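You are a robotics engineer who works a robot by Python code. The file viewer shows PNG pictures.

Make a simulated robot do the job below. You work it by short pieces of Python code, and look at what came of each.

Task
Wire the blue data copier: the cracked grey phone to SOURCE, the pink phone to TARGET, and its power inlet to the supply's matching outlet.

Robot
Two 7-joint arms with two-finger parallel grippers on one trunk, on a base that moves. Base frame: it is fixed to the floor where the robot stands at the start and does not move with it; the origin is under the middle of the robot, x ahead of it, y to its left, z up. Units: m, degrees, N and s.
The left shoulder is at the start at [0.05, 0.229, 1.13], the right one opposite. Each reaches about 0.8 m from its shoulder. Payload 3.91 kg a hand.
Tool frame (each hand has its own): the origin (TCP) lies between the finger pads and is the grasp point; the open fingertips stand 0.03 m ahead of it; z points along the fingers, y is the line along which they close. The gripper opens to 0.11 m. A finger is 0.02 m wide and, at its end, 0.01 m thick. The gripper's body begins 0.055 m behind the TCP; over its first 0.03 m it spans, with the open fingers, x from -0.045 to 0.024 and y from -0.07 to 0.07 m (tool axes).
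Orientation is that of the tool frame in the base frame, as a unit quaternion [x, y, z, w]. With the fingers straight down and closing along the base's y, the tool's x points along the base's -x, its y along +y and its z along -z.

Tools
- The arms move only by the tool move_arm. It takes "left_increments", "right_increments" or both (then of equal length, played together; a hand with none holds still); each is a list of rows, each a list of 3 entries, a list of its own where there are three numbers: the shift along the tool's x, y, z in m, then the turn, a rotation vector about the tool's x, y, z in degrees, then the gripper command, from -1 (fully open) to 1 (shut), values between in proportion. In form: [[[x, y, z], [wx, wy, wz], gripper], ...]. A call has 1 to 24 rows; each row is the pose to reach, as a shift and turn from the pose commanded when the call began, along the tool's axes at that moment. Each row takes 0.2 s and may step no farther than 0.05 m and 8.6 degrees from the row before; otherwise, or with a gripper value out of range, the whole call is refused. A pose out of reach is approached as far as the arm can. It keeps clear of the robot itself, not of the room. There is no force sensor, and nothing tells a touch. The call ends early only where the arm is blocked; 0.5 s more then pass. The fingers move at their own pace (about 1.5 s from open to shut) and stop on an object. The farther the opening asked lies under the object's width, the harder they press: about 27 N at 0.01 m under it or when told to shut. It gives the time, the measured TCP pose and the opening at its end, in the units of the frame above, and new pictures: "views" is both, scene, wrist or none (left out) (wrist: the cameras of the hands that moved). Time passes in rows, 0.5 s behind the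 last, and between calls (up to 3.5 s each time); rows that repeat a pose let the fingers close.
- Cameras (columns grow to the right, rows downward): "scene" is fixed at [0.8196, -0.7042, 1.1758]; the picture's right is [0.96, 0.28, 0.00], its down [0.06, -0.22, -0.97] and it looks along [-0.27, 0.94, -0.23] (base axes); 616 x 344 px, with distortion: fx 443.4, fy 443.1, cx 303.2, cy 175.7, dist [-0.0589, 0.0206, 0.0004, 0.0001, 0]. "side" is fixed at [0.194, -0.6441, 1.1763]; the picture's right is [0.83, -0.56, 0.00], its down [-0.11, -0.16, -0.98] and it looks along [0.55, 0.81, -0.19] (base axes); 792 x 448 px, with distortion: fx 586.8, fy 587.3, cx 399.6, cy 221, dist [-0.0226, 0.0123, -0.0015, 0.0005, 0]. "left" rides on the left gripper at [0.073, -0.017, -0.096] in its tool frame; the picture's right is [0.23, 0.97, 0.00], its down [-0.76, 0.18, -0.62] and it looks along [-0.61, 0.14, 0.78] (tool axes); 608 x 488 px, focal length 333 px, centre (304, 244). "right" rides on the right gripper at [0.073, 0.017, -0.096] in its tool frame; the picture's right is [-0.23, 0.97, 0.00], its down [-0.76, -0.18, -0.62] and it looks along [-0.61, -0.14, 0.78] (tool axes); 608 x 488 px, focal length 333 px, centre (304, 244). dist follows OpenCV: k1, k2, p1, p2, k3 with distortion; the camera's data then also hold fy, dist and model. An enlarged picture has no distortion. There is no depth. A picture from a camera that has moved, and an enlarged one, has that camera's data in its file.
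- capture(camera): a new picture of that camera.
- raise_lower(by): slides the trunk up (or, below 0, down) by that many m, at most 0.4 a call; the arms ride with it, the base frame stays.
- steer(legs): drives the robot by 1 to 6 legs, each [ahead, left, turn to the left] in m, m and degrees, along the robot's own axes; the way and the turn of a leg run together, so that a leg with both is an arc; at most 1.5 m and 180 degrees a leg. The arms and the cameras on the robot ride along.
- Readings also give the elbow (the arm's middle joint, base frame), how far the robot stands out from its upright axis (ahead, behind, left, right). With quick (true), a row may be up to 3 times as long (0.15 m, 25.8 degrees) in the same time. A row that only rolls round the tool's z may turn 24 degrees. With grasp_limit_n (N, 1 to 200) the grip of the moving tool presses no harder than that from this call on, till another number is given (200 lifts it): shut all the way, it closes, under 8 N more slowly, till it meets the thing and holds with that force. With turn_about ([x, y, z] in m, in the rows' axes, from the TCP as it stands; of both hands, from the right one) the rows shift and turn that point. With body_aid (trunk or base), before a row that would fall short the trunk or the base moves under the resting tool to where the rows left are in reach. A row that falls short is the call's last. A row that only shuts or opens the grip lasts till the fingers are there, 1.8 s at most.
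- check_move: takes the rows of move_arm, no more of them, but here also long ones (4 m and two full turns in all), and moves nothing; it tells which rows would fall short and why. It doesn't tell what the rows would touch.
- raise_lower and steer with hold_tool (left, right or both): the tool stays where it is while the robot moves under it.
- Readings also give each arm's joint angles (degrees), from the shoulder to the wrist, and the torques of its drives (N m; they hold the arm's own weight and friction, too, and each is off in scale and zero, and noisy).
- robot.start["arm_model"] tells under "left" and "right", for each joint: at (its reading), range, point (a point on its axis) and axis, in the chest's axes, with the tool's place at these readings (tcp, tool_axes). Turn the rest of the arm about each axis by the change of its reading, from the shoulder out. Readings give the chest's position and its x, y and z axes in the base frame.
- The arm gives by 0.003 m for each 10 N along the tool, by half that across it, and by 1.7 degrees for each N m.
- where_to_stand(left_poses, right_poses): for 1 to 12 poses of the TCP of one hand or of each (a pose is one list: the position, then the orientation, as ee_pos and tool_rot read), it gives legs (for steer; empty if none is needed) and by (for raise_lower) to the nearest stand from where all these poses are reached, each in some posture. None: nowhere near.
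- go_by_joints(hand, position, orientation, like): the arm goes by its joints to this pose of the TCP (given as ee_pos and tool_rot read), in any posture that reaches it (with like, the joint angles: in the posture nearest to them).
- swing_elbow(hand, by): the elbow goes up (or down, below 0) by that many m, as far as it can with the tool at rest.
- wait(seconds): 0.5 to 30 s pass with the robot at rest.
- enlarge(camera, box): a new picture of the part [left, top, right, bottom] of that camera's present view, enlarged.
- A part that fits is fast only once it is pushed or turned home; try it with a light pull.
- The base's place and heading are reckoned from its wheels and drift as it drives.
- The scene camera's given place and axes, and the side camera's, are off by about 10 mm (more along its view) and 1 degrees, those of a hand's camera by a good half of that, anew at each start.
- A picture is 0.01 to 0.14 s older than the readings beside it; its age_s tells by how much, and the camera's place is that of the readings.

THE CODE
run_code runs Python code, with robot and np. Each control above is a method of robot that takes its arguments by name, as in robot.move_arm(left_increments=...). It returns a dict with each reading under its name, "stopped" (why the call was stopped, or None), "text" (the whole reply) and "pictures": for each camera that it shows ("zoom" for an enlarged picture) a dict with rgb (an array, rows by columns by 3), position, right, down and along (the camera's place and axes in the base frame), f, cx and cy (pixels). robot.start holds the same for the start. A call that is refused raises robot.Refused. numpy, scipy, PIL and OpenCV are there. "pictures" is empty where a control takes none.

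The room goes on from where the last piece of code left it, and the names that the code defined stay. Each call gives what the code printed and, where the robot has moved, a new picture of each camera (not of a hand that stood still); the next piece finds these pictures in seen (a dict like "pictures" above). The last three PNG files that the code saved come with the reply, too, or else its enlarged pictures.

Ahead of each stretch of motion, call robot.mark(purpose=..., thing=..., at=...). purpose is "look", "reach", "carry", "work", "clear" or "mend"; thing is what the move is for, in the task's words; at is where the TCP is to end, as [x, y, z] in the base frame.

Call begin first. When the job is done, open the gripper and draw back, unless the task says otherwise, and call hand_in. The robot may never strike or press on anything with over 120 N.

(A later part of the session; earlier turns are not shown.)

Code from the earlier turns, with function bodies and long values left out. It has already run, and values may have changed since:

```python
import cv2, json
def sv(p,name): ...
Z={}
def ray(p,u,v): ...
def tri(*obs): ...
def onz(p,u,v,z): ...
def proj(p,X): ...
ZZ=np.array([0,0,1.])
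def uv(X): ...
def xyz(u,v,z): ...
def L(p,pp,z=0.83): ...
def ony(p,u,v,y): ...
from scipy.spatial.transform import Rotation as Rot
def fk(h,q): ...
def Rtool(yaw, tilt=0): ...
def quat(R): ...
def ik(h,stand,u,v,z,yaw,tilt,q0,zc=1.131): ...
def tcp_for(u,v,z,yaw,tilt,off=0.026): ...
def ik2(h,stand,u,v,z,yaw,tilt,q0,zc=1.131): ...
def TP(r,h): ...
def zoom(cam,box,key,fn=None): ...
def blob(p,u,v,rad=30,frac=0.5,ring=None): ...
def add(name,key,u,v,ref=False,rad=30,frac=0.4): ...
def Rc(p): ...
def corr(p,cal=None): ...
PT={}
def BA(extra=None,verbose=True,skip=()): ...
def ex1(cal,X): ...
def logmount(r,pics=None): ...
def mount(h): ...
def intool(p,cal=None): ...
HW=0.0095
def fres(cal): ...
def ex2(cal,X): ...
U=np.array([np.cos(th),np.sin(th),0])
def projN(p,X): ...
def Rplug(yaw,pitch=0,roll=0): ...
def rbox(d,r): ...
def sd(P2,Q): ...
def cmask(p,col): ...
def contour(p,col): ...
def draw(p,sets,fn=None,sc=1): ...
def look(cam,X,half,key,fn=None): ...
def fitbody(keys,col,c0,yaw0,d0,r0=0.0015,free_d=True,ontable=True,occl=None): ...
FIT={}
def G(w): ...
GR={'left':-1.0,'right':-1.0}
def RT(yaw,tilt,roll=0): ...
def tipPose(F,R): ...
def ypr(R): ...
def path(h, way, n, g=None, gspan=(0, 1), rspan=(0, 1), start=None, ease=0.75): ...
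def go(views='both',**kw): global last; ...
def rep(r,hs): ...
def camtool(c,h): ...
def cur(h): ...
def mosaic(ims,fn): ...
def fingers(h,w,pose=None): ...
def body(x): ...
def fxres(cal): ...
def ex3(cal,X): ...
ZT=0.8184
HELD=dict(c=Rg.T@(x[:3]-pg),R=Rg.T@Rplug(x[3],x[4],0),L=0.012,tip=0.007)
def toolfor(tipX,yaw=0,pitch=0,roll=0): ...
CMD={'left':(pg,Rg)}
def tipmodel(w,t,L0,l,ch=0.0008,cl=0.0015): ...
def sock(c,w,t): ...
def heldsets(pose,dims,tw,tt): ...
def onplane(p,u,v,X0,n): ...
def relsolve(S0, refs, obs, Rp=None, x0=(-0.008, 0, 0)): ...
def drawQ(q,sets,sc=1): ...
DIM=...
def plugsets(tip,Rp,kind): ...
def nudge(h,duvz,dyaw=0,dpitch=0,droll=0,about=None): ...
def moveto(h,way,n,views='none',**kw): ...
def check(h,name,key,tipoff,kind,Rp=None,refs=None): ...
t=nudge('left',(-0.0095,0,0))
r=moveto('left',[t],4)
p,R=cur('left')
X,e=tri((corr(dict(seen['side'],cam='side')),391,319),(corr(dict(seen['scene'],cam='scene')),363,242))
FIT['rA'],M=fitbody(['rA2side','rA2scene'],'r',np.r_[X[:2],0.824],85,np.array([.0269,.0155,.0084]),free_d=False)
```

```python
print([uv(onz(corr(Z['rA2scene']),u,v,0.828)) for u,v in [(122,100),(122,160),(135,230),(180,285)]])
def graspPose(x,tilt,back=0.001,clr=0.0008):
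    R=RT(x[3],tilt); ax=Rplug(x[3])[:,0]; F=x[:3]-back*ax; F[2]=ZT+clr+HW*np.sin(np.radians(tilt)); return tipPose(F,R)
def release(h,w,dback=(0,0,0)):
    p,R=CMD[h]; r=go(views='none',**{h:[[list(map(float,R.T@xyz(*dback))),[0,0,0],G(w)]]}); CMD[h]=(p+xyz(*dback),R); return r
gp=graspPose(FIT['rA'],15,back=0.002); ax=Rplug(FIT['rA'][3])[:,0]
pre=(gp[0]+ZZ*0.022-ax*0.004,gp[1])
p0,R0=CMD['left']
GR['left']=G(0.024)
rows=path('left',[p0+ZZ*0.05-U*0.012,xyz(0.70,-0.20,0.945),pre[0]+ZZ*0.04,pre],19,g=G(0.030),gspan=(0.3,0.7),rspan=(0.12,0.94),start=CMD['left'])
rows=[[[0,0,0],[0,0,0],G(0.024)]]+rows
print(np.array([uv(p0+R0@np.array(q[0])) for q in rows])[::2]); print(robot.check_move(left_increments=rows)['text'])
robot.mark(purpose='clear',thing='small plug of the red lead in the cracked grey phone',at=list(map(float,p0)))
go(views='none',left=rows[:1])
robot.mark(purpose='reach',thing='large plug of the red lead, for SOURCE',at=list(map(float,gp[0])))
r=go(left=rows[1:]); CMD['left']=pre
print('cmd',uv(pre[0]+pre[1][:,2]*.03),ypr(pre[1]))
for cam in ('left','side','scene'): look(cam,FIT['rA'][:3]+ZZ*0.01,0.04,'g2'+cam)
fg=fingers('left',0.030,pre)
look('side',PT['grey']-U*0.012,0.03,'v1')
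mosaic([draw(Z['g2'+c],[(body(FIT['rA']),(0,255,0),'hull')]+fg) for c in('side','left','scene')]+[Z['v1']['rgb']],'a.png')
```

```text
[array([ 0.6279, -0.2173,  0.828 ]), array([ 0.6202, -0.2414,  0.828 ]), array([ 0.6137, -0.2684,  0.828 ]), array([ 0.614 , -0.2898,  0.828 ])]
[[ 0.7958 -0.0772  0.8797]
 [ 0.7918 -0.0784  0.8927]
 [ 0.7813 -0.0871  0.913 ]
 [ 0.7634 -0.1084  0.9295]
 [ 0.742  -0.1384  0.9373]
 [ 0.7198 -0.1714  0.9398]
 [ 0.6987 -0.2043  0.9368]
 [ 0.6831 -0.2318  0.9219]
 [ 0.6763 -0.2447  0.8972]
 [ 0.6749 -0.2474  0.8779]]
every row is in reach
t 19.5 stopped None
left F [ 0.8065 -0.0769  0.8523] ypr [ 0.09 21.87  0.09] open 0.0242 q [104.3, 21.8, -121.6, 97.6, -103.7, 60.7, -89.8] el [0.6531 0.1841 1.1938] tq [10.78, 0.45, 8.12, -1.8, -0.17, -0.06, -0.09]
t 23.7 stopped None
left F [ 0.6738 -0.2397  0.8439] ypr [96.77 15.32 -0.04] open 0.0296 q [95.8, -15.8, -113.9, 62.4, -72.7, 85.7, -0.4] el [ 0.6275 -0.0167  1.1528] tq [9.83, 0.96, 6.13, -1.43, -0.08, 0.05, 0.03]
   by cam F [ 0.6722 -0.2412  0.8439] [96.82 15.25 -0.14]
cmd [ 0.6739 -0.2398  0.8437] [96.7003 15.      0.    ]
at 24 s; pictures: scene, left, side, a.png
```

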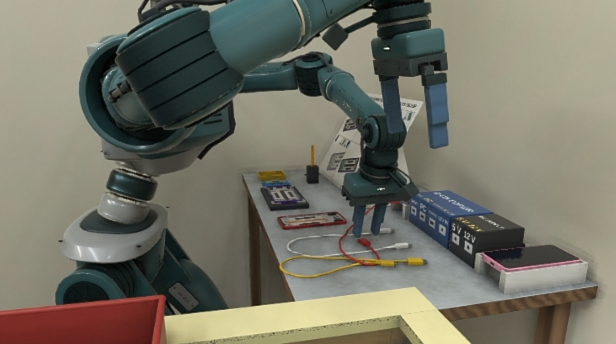

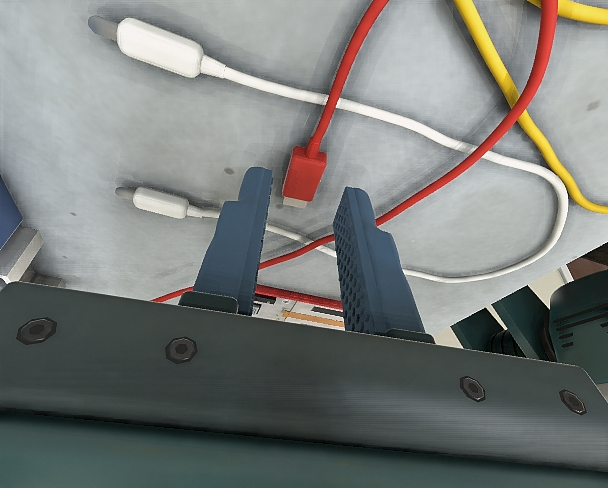

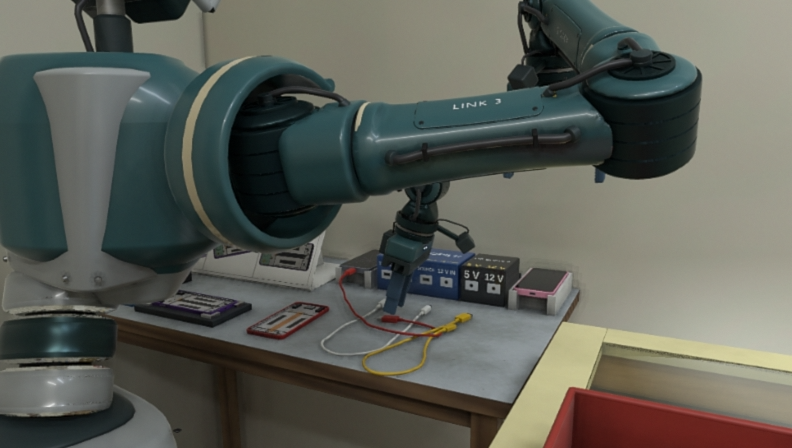

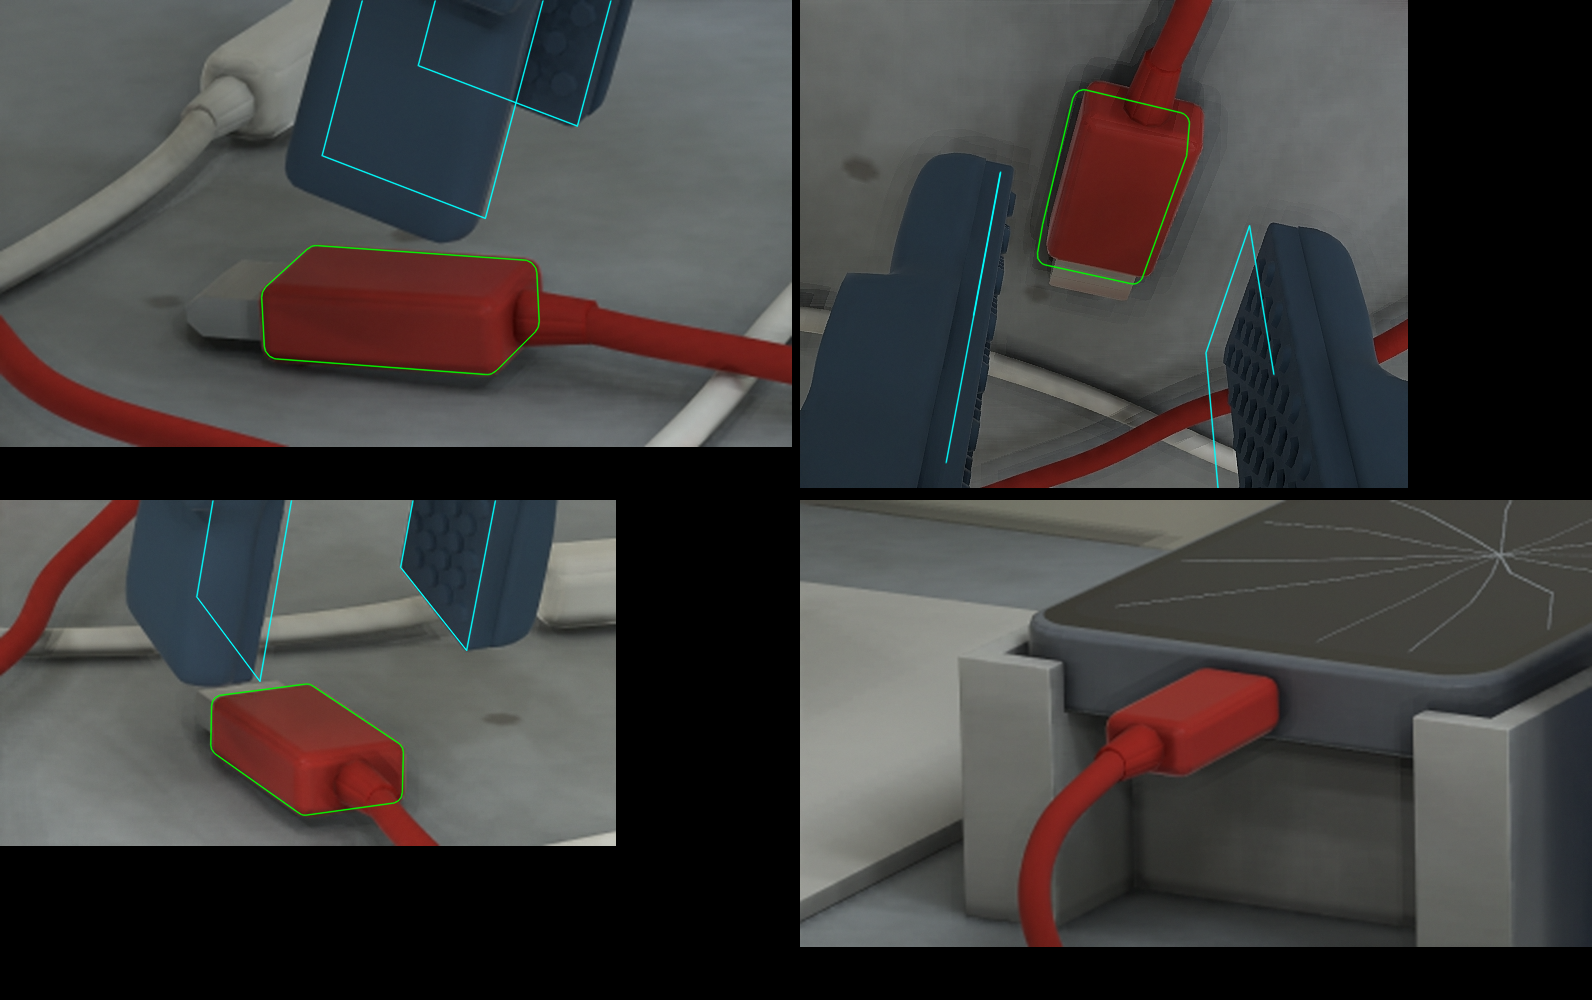

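```python
def grasp(h,gp,w,n=4):
    rows=path(h,[gp],n,g=G(w),start=CMD[h]); rows+=[rows[-1]]+[[rows[-1][0],rows[-1][1],1.0]]
    r=go(views='none',**{h:rows}); CMD[h]=gp; return r
def sethold(gp,x,kind):
    global HELD
    pg,Rg=gp; HELD=dict(c=Rg.T@(x[:3]-pg),R=Rg.T@Rplug(ypr(Rg)[0],x[4],0),L=DIM[kind]['d'][0]/2,tip=DIM[kind]['l']); HELD['c'][1]=0
r=grasp('left',gp,0.028); sethold(gp,FIT['rA'],'A')
for cam in ('left','side','scene'): look(cam,FIT['rA'][:3]+ZZ*0.003,0.03,'h2'+cam)
fg=fingers('left',r['left_opening'],gp)
mosaic([draw(Z['h2'+c],heldsets(gp,DIM['A']['d'],.012,.0045)+fg) for c in('side','left','scene')],'a.png')
```

```text
t 25.3 stopped None
left F [ 0.6735 -0.2349  0.8229] ypr [96.78 15.47 -0.09] open 0.0149 q [93.6, -15.6, -115.5, 62.5, -74.0, 83.8, -0.2] el [ 0.6257 -0.0173  1.1378] tq [10.03, 0.33, 6.25, -1.8, 0.02, 0.15, -0.01]
at 25 s; pictures: scene, left, side, a.png
```

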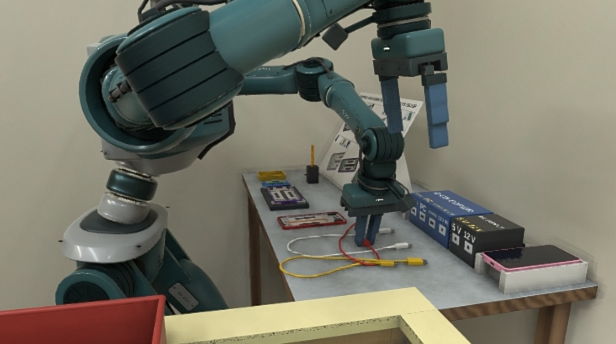

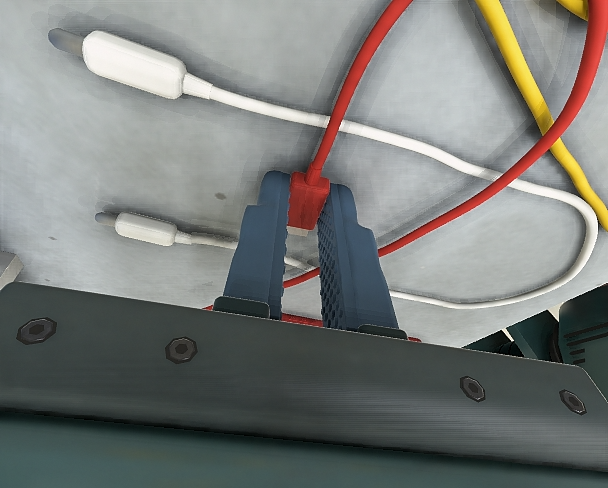

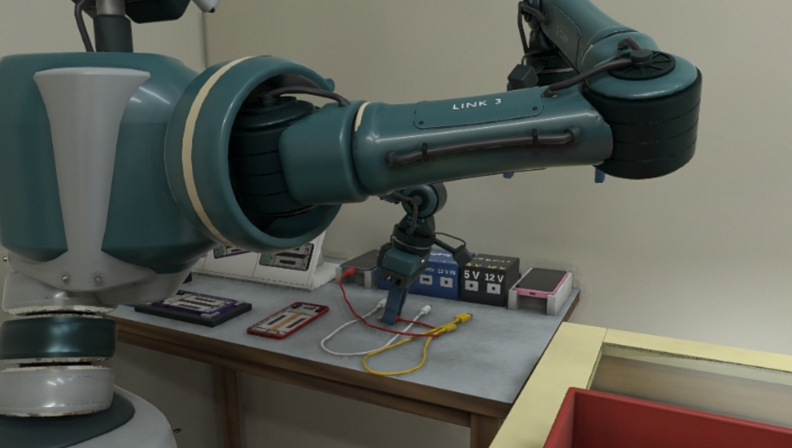

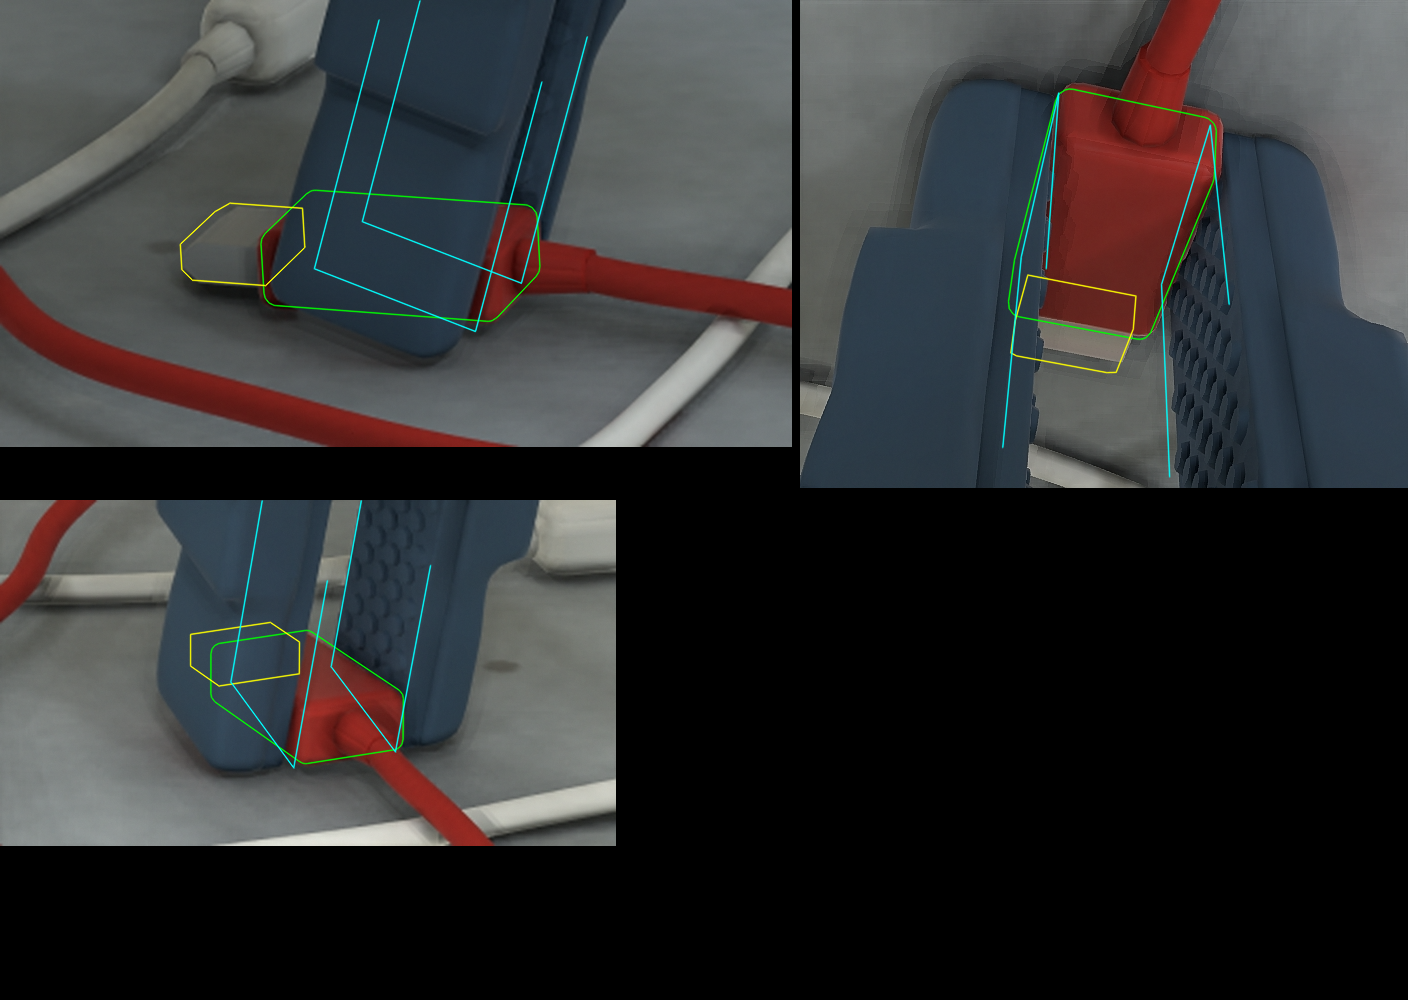

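```python
tgt=toolfor(PT['SOURCE']+xyz(-0.005,-0.0004,0.0008)); p0=CMD['left'][0]
robot.mark(purpose='carry',thing='large plug of the red lead to SOURCE',at=list(map(float,tgt[0])))
way=[p0+ZZ*0.035,tgt[0]-U*0.04+ZZ*0.003,tgt]
rows=path('left',way,19,rspan=(0.05,0.92),start=CMD['left']); print(robot.check_move(left_increments=rows)['text'])
r=go(left=rows); CMD['left']=tgt
check('left','SOURCE','j1',(-0.005,0,0),'A')
```

```text
every row is in reach
t 29.9 stopped None
left F [ 0.7899 -0.2345  0.8506] ypr [-0.11 17.52  0.09] open 0.0149 q [97.0, -4.6, -114.3, 69.1, -92.4, 67.2, -95.0] el [0.6459 0.04   1.1639] tq [11.47, 0.32, 7.2, -1.7, -0.25, -0.06, -0.03]
   by cam F [ 0.7899 -0.234   0.8505] [-0.08 17.41  0.14]
at 30 s; pictures: scene, left, side, a.png, b.png
```

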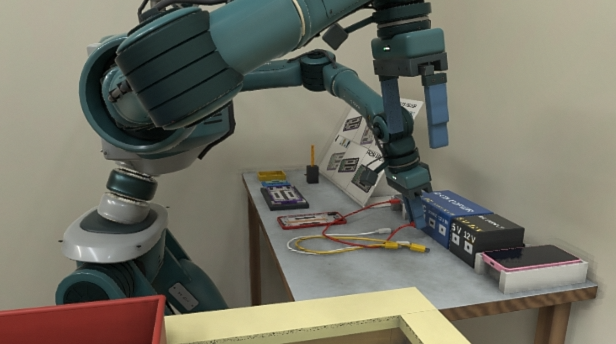

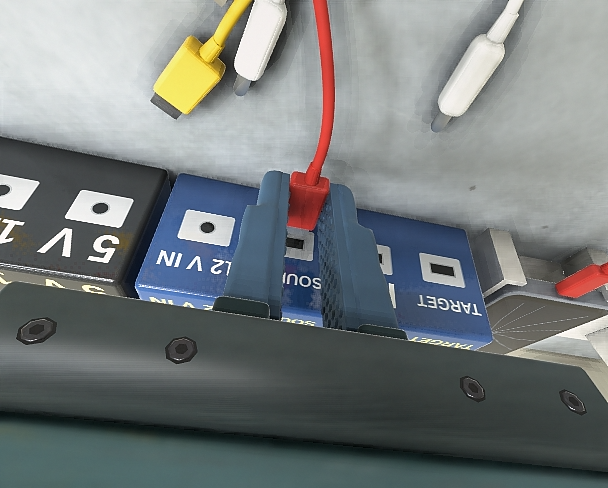

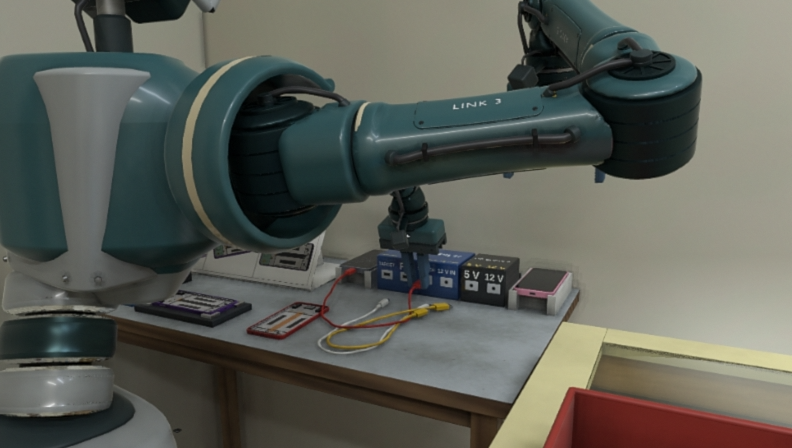

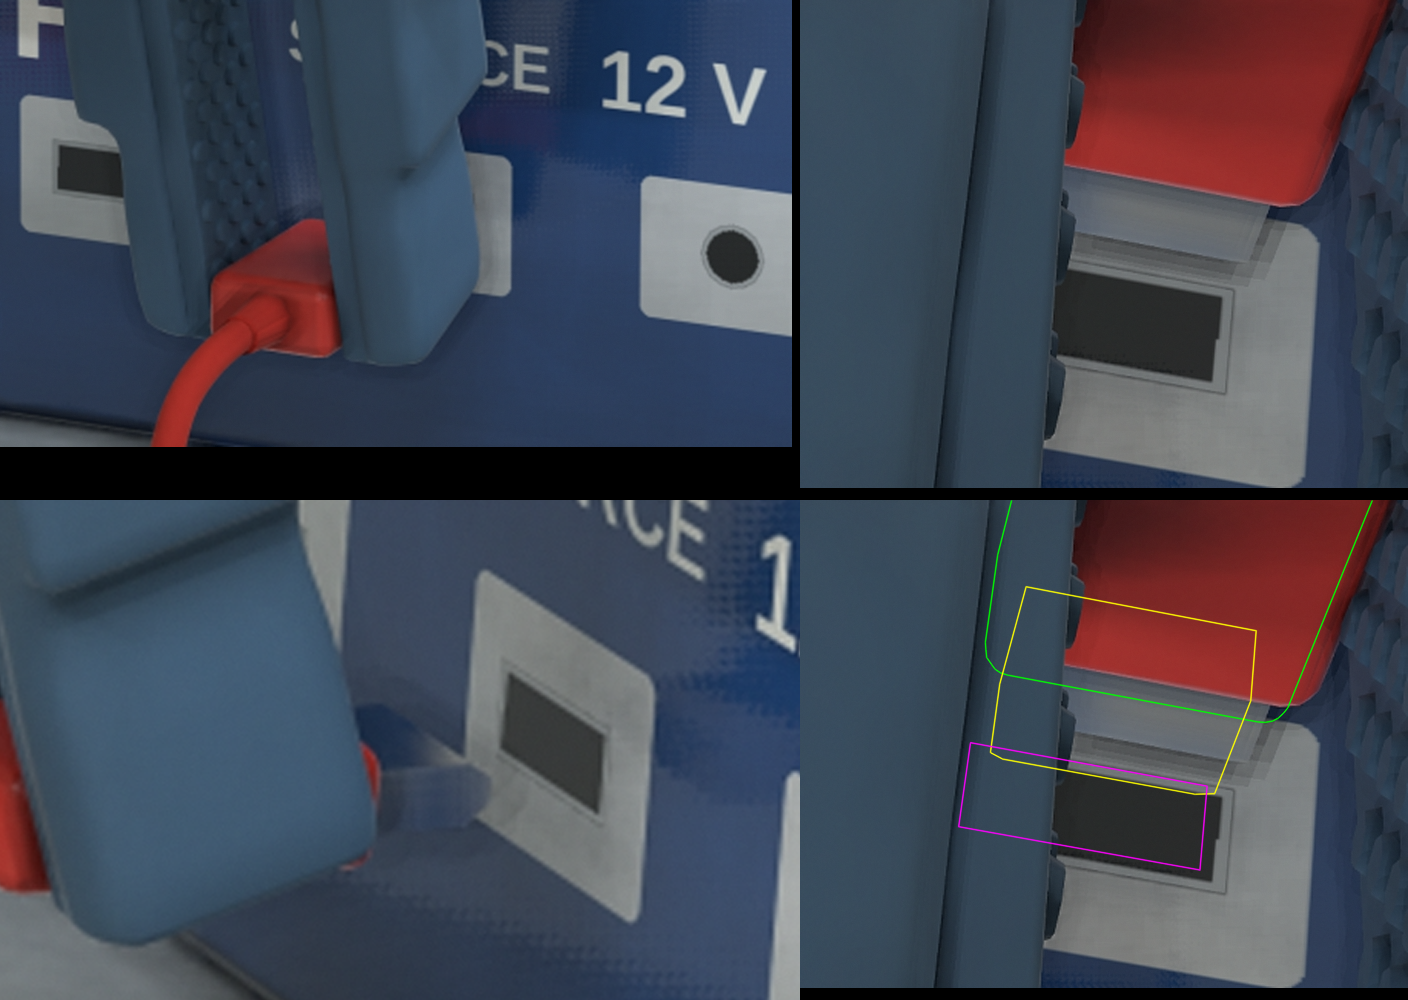

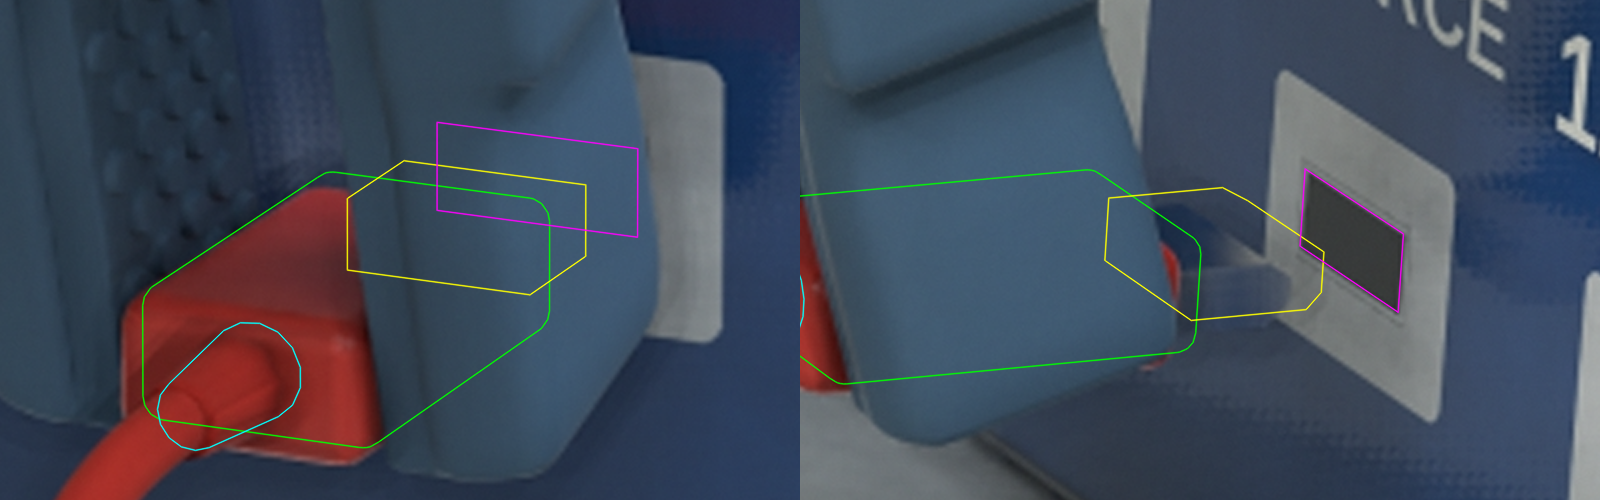

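```python
DIM['A']['l']=0.0095
def tipmodel(w,t,L0,l,ch=None,cl=None):
    ch=ch or (0.0008 if w<0.01 else 0.0011); cl=cl or (0.0015 if w<0.01 else 0.002)
    return np.array([[xx,sy*(w/2-d),sz*(t/2-d)] for xx,d in((L0,0),(L0+l-cl,0),(L0+l,ch)) for sy in(-1,1) for sz in(-1,1)])
def show(key,h,name,off,Q,kind,Rp):
    D=DIM[kind]; sets=plugsets(PT[name]+xyz(*off),Rp,kind)+[(sock(PT[name],D['sw'],D['st']),(255,0,255),'closed')]
    sc=drawQ(Q[key+'scene'],sets,sc=2)
    mosaic([draw(Z[key+'side'],sets,sc=2)[250:750,300:1100],drawQ(Q[key+h],sets),sc[100:600,0:800],sc[100:600,400:1200]],'a.png')
refs={'j1left':[((0,.00665,-.0028),(423,297)),((0,.00665,.0028),(412,381))],'j1scene':[((0,0,0),(351.5,171.5))]}
off,Q=relsolve(PT['SOURCE'],refs,[('j1left',(-.002,.006,.00225),(450,262)),('j1scene',(-.002,-.006,.00225),(309,182.5))],Rplug(0,0))
show('j1','left','SOURCE',off,Q,'A',Rplug(0,0))
```

```text
j1left shift mm [0.79 0.62]
j1scene shift mm [0.18 0.27]
tip - socket (u,v,z) mm [-7.44  0.41 -0.93] res [ 0.01 -0.06  0.04 -0.05]
at 30 s; pictures: a.png
```

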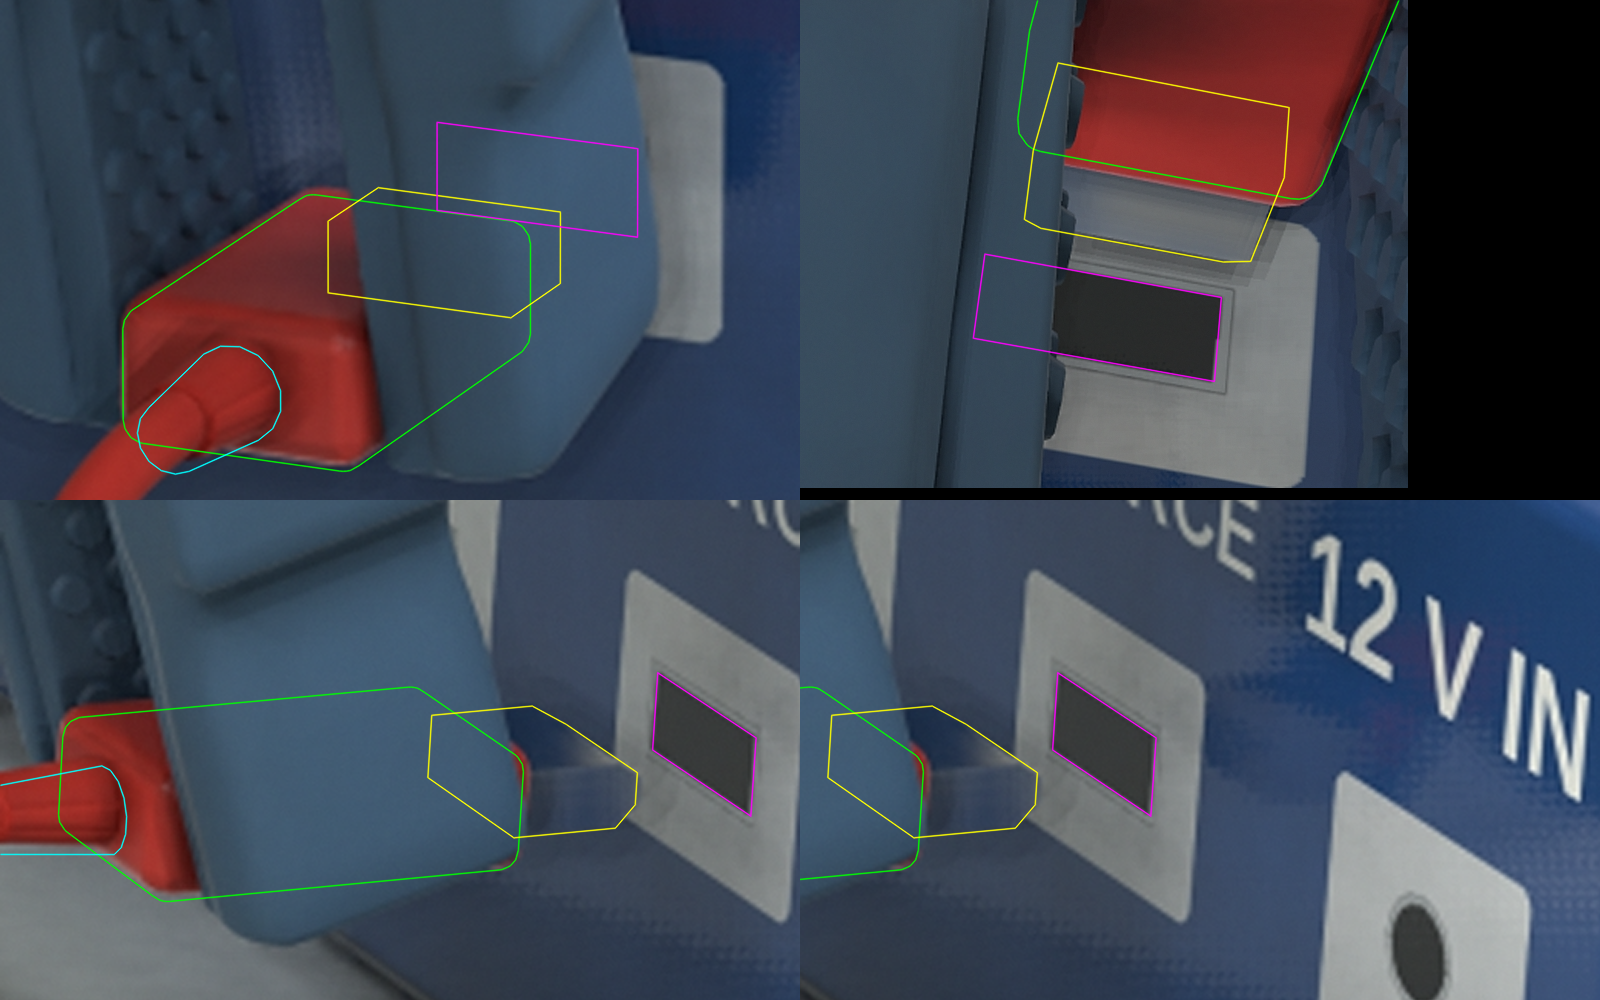

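```python
DIM['A']['l']=0.009
def push(h,name,off,depth,over,dpitch=0,n=12,dyaw=0):
    tipX=PT[name]+xyz(*off); p0,R0=CMD[h]
    a=nudge(h,(max(-off[0]-0.002,0.001),-off[1],-off[2]),dpitch=dpitch,dyaw=dyaw,about=tipX); b=nudge(h,(-off[0]+depth+over,-off[1],-off[2]),dpitch=dpitch,dyaw=dyaw,about=tipX)
    rv=np.degrees(Rot.from_matrix(R0.T@a[1]).as_rotvec()); rows=[]
    for s in (0.3,0.7,1.0): rows.append([list(map(float,R0.T@(a[0]-p0)*s)),list(map(float,rv*s)),1.0])
    m=n-3
    for i in range(1,m+1):
        s=np.interp(i/m,[0,0.3,0.85,1],[0,0.2,0.92,1]); rows.append([list(map(float,R0.T@(a[0]+(b[0]-a[0])*s-p0))),list(map(float,rv)),1.0])
    r=go(views='none',**{h:rows}); CMD[h]=b; print('cmd',uv(b[0]+b[1][:,2]*.03),ypr(b[1])); return r
robot.mark(purpose='work',thing='push the red lead into SOURCE',at=list(map(float,CMD['left'][0]+U*0.0165)))
r=push('left','SOURCE',(-0.0074,0.0004,-0.00085),0.009,0.0075,dpitch=1.0)
def check(h,name,key,tipoff,kind,Rp=None,half=0.016,back=0.008):
    for cam in (h,'side','scene'): look(cam,PT[name]-U*back,half if cam==h else max(half,0.022),key+cam)
    D=DIM[kind]; sets=plugsets(PT[name]+xyz(*tipoff),Rplug(0) if Rp is None else Rp,kind)+[(sock(PT[name],D['sw'],D['st']),(255,0,255),'closed')]
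    up=lambda im:cv2.resize(im,None,fx=2,fy=2,interpolation=cv2.INTER_CUBIC)
    mosaic([Z[key+'side']['rgb'],Z[key+h]['rgb'],up(Z[key+'scene']['rgb'])[100:600,150:950],draw(Z[key+h],sets)],'a.png')
    mosaic([draw(Z[key+'side'],sets,sc=2)[250:750,300:1100],draw(Z[key+'scene'],sets,sc=2)[100:600,150:950]],'b.png')
check('left','SOURCE','j2',(0.009,0,0),'A')
```

```text
t 32.6 stopped None
left F [ 0.8073 -0.2329  0.8521] ypr [-0.17 17.61  0.43] open 0.0148 q [95.8, -5.6, -114.0, 63.9, -91.7, 67.4, -99.2] el [0.6456 0.0315 1.1529] tq [13.6, 3.14, 6.6, -8.53, -2.71, -1.83, -0.15]
cmd [ 0.8154 -0.2357  0.8506] [ 0.     18.6469 -0.    ]
at 33 s; pictures: scene, left, side, a.png, b.png
```

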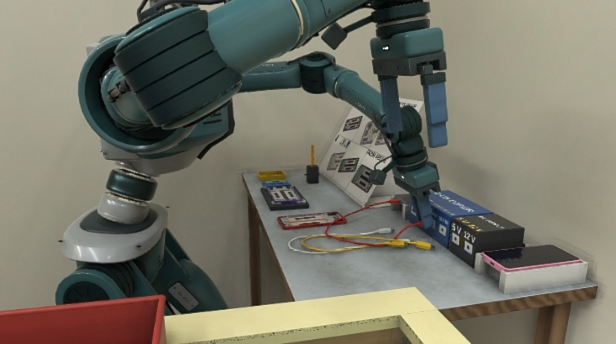

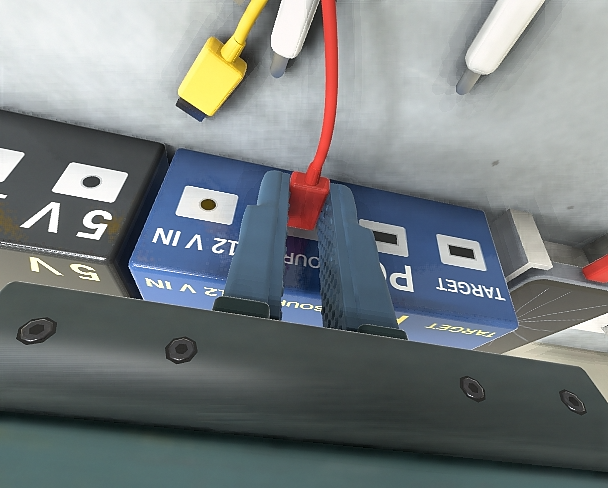

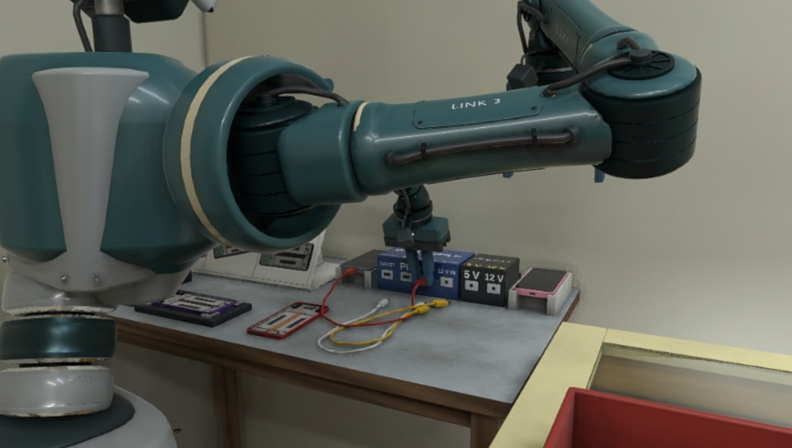

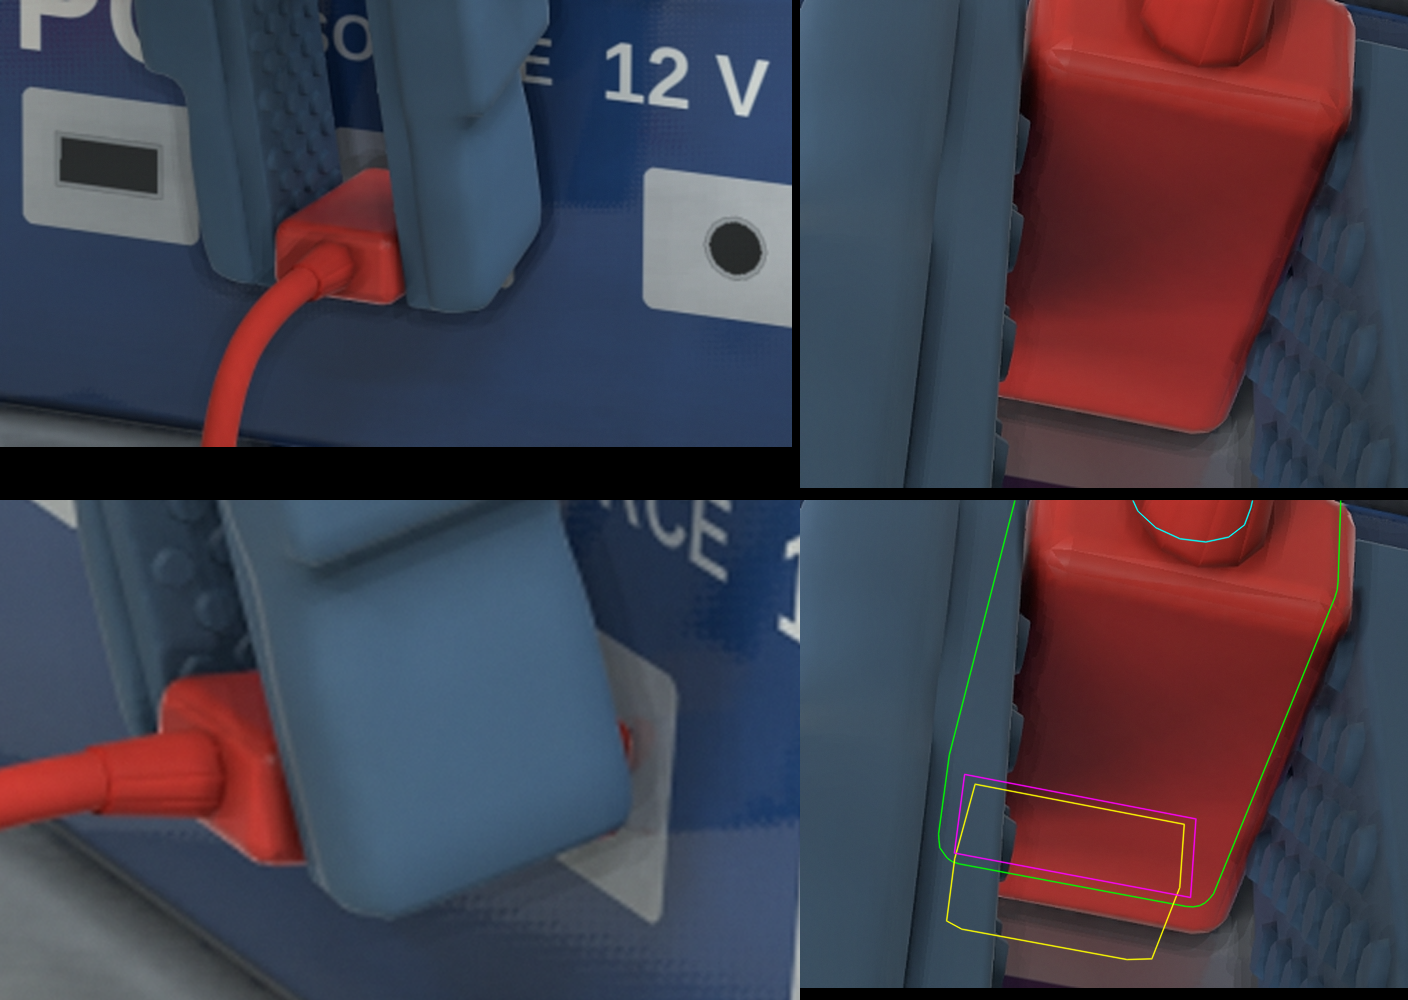

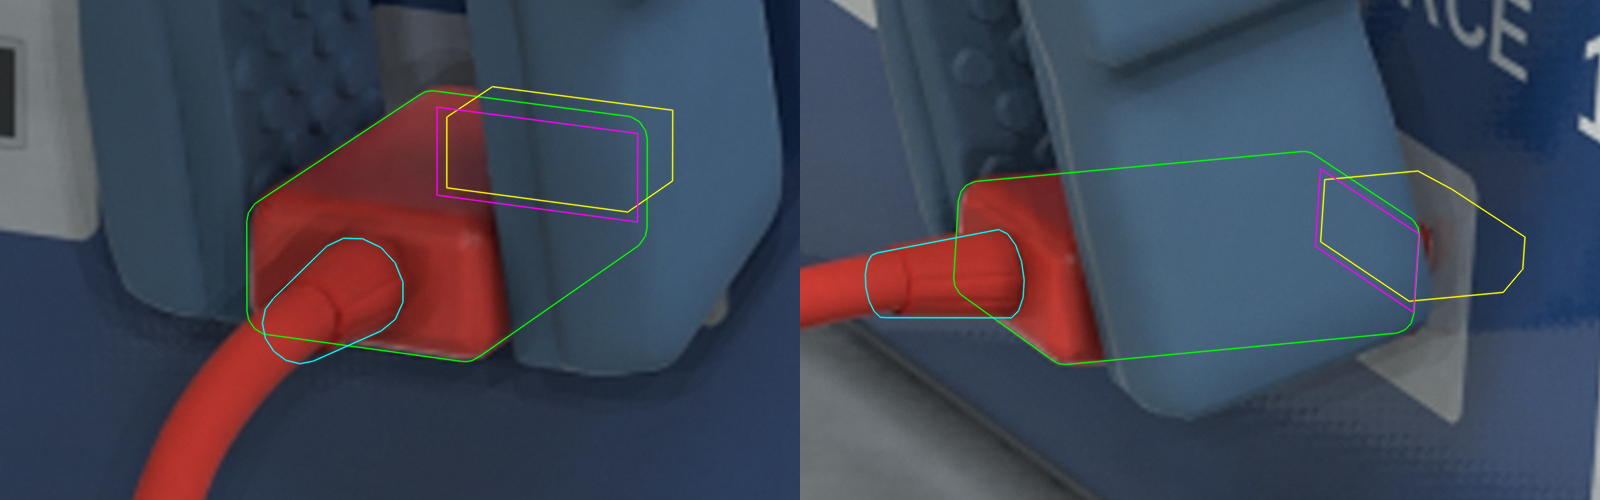

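```python
def pull(h,name,key,d,kind,thing):
    t=nudge(h,(-d,0,0)); robot.mark(purpose='work',thing='light pull on '+thing,at=list(map(float,t[0])))
    r=moveto(h,[t],4); print('cmd',uv(t[0]+t[1][:,2]*.03)); check(h,name,key,(DIM[kind]['l'],0,0),kind); return r
r=pull('left','SOURCE','j3',0.0095,'A','the red lead at SOURCE')
for k in('j1side','j2side','j3side'):
    c=proj(corr(Z[k]),PT['12IN']); print(k,np.array(blob(Z[k],c[0],c[1],45,0.3))-c)
look('side',xyz(0.69,-0.22,0.83),0.14,'ovs'); look('scene',xyz(0.69,-0.22,0.83),0.14,'ovc'); look('right',xyz(0.72,-0.24,0.83),0.10,'ovr'); zoom('left',[100,0,560,369],'ovl')
mosaic([Z[k]['rgb'] for k in('ovs','ovr','ovc','ovl')],'c.png')
```

```text
t 33.5 stopped None
left F [ 0.8083 -0.234   0.8515] ypr [-0.   18.65 -0.23] open 0.0148 q [96.3, -5.0, -114.4, 66.1, -93.1, 66.5, -97.1] el [0.6465 0.0353 1.1562] tq [11.0, 0.45, 6.53, -0.63, 0.31, 0.31, 0.02]
cmd [ 0.8059 -0.2357  0.8506]
j1side [-0.1287  0.414 ]
j2side [ 2.8601 -0.3685]
j3side [ 2.857 -0.381]
at 34 s; pictures: scene, side, a.png, b.png, c.png
```

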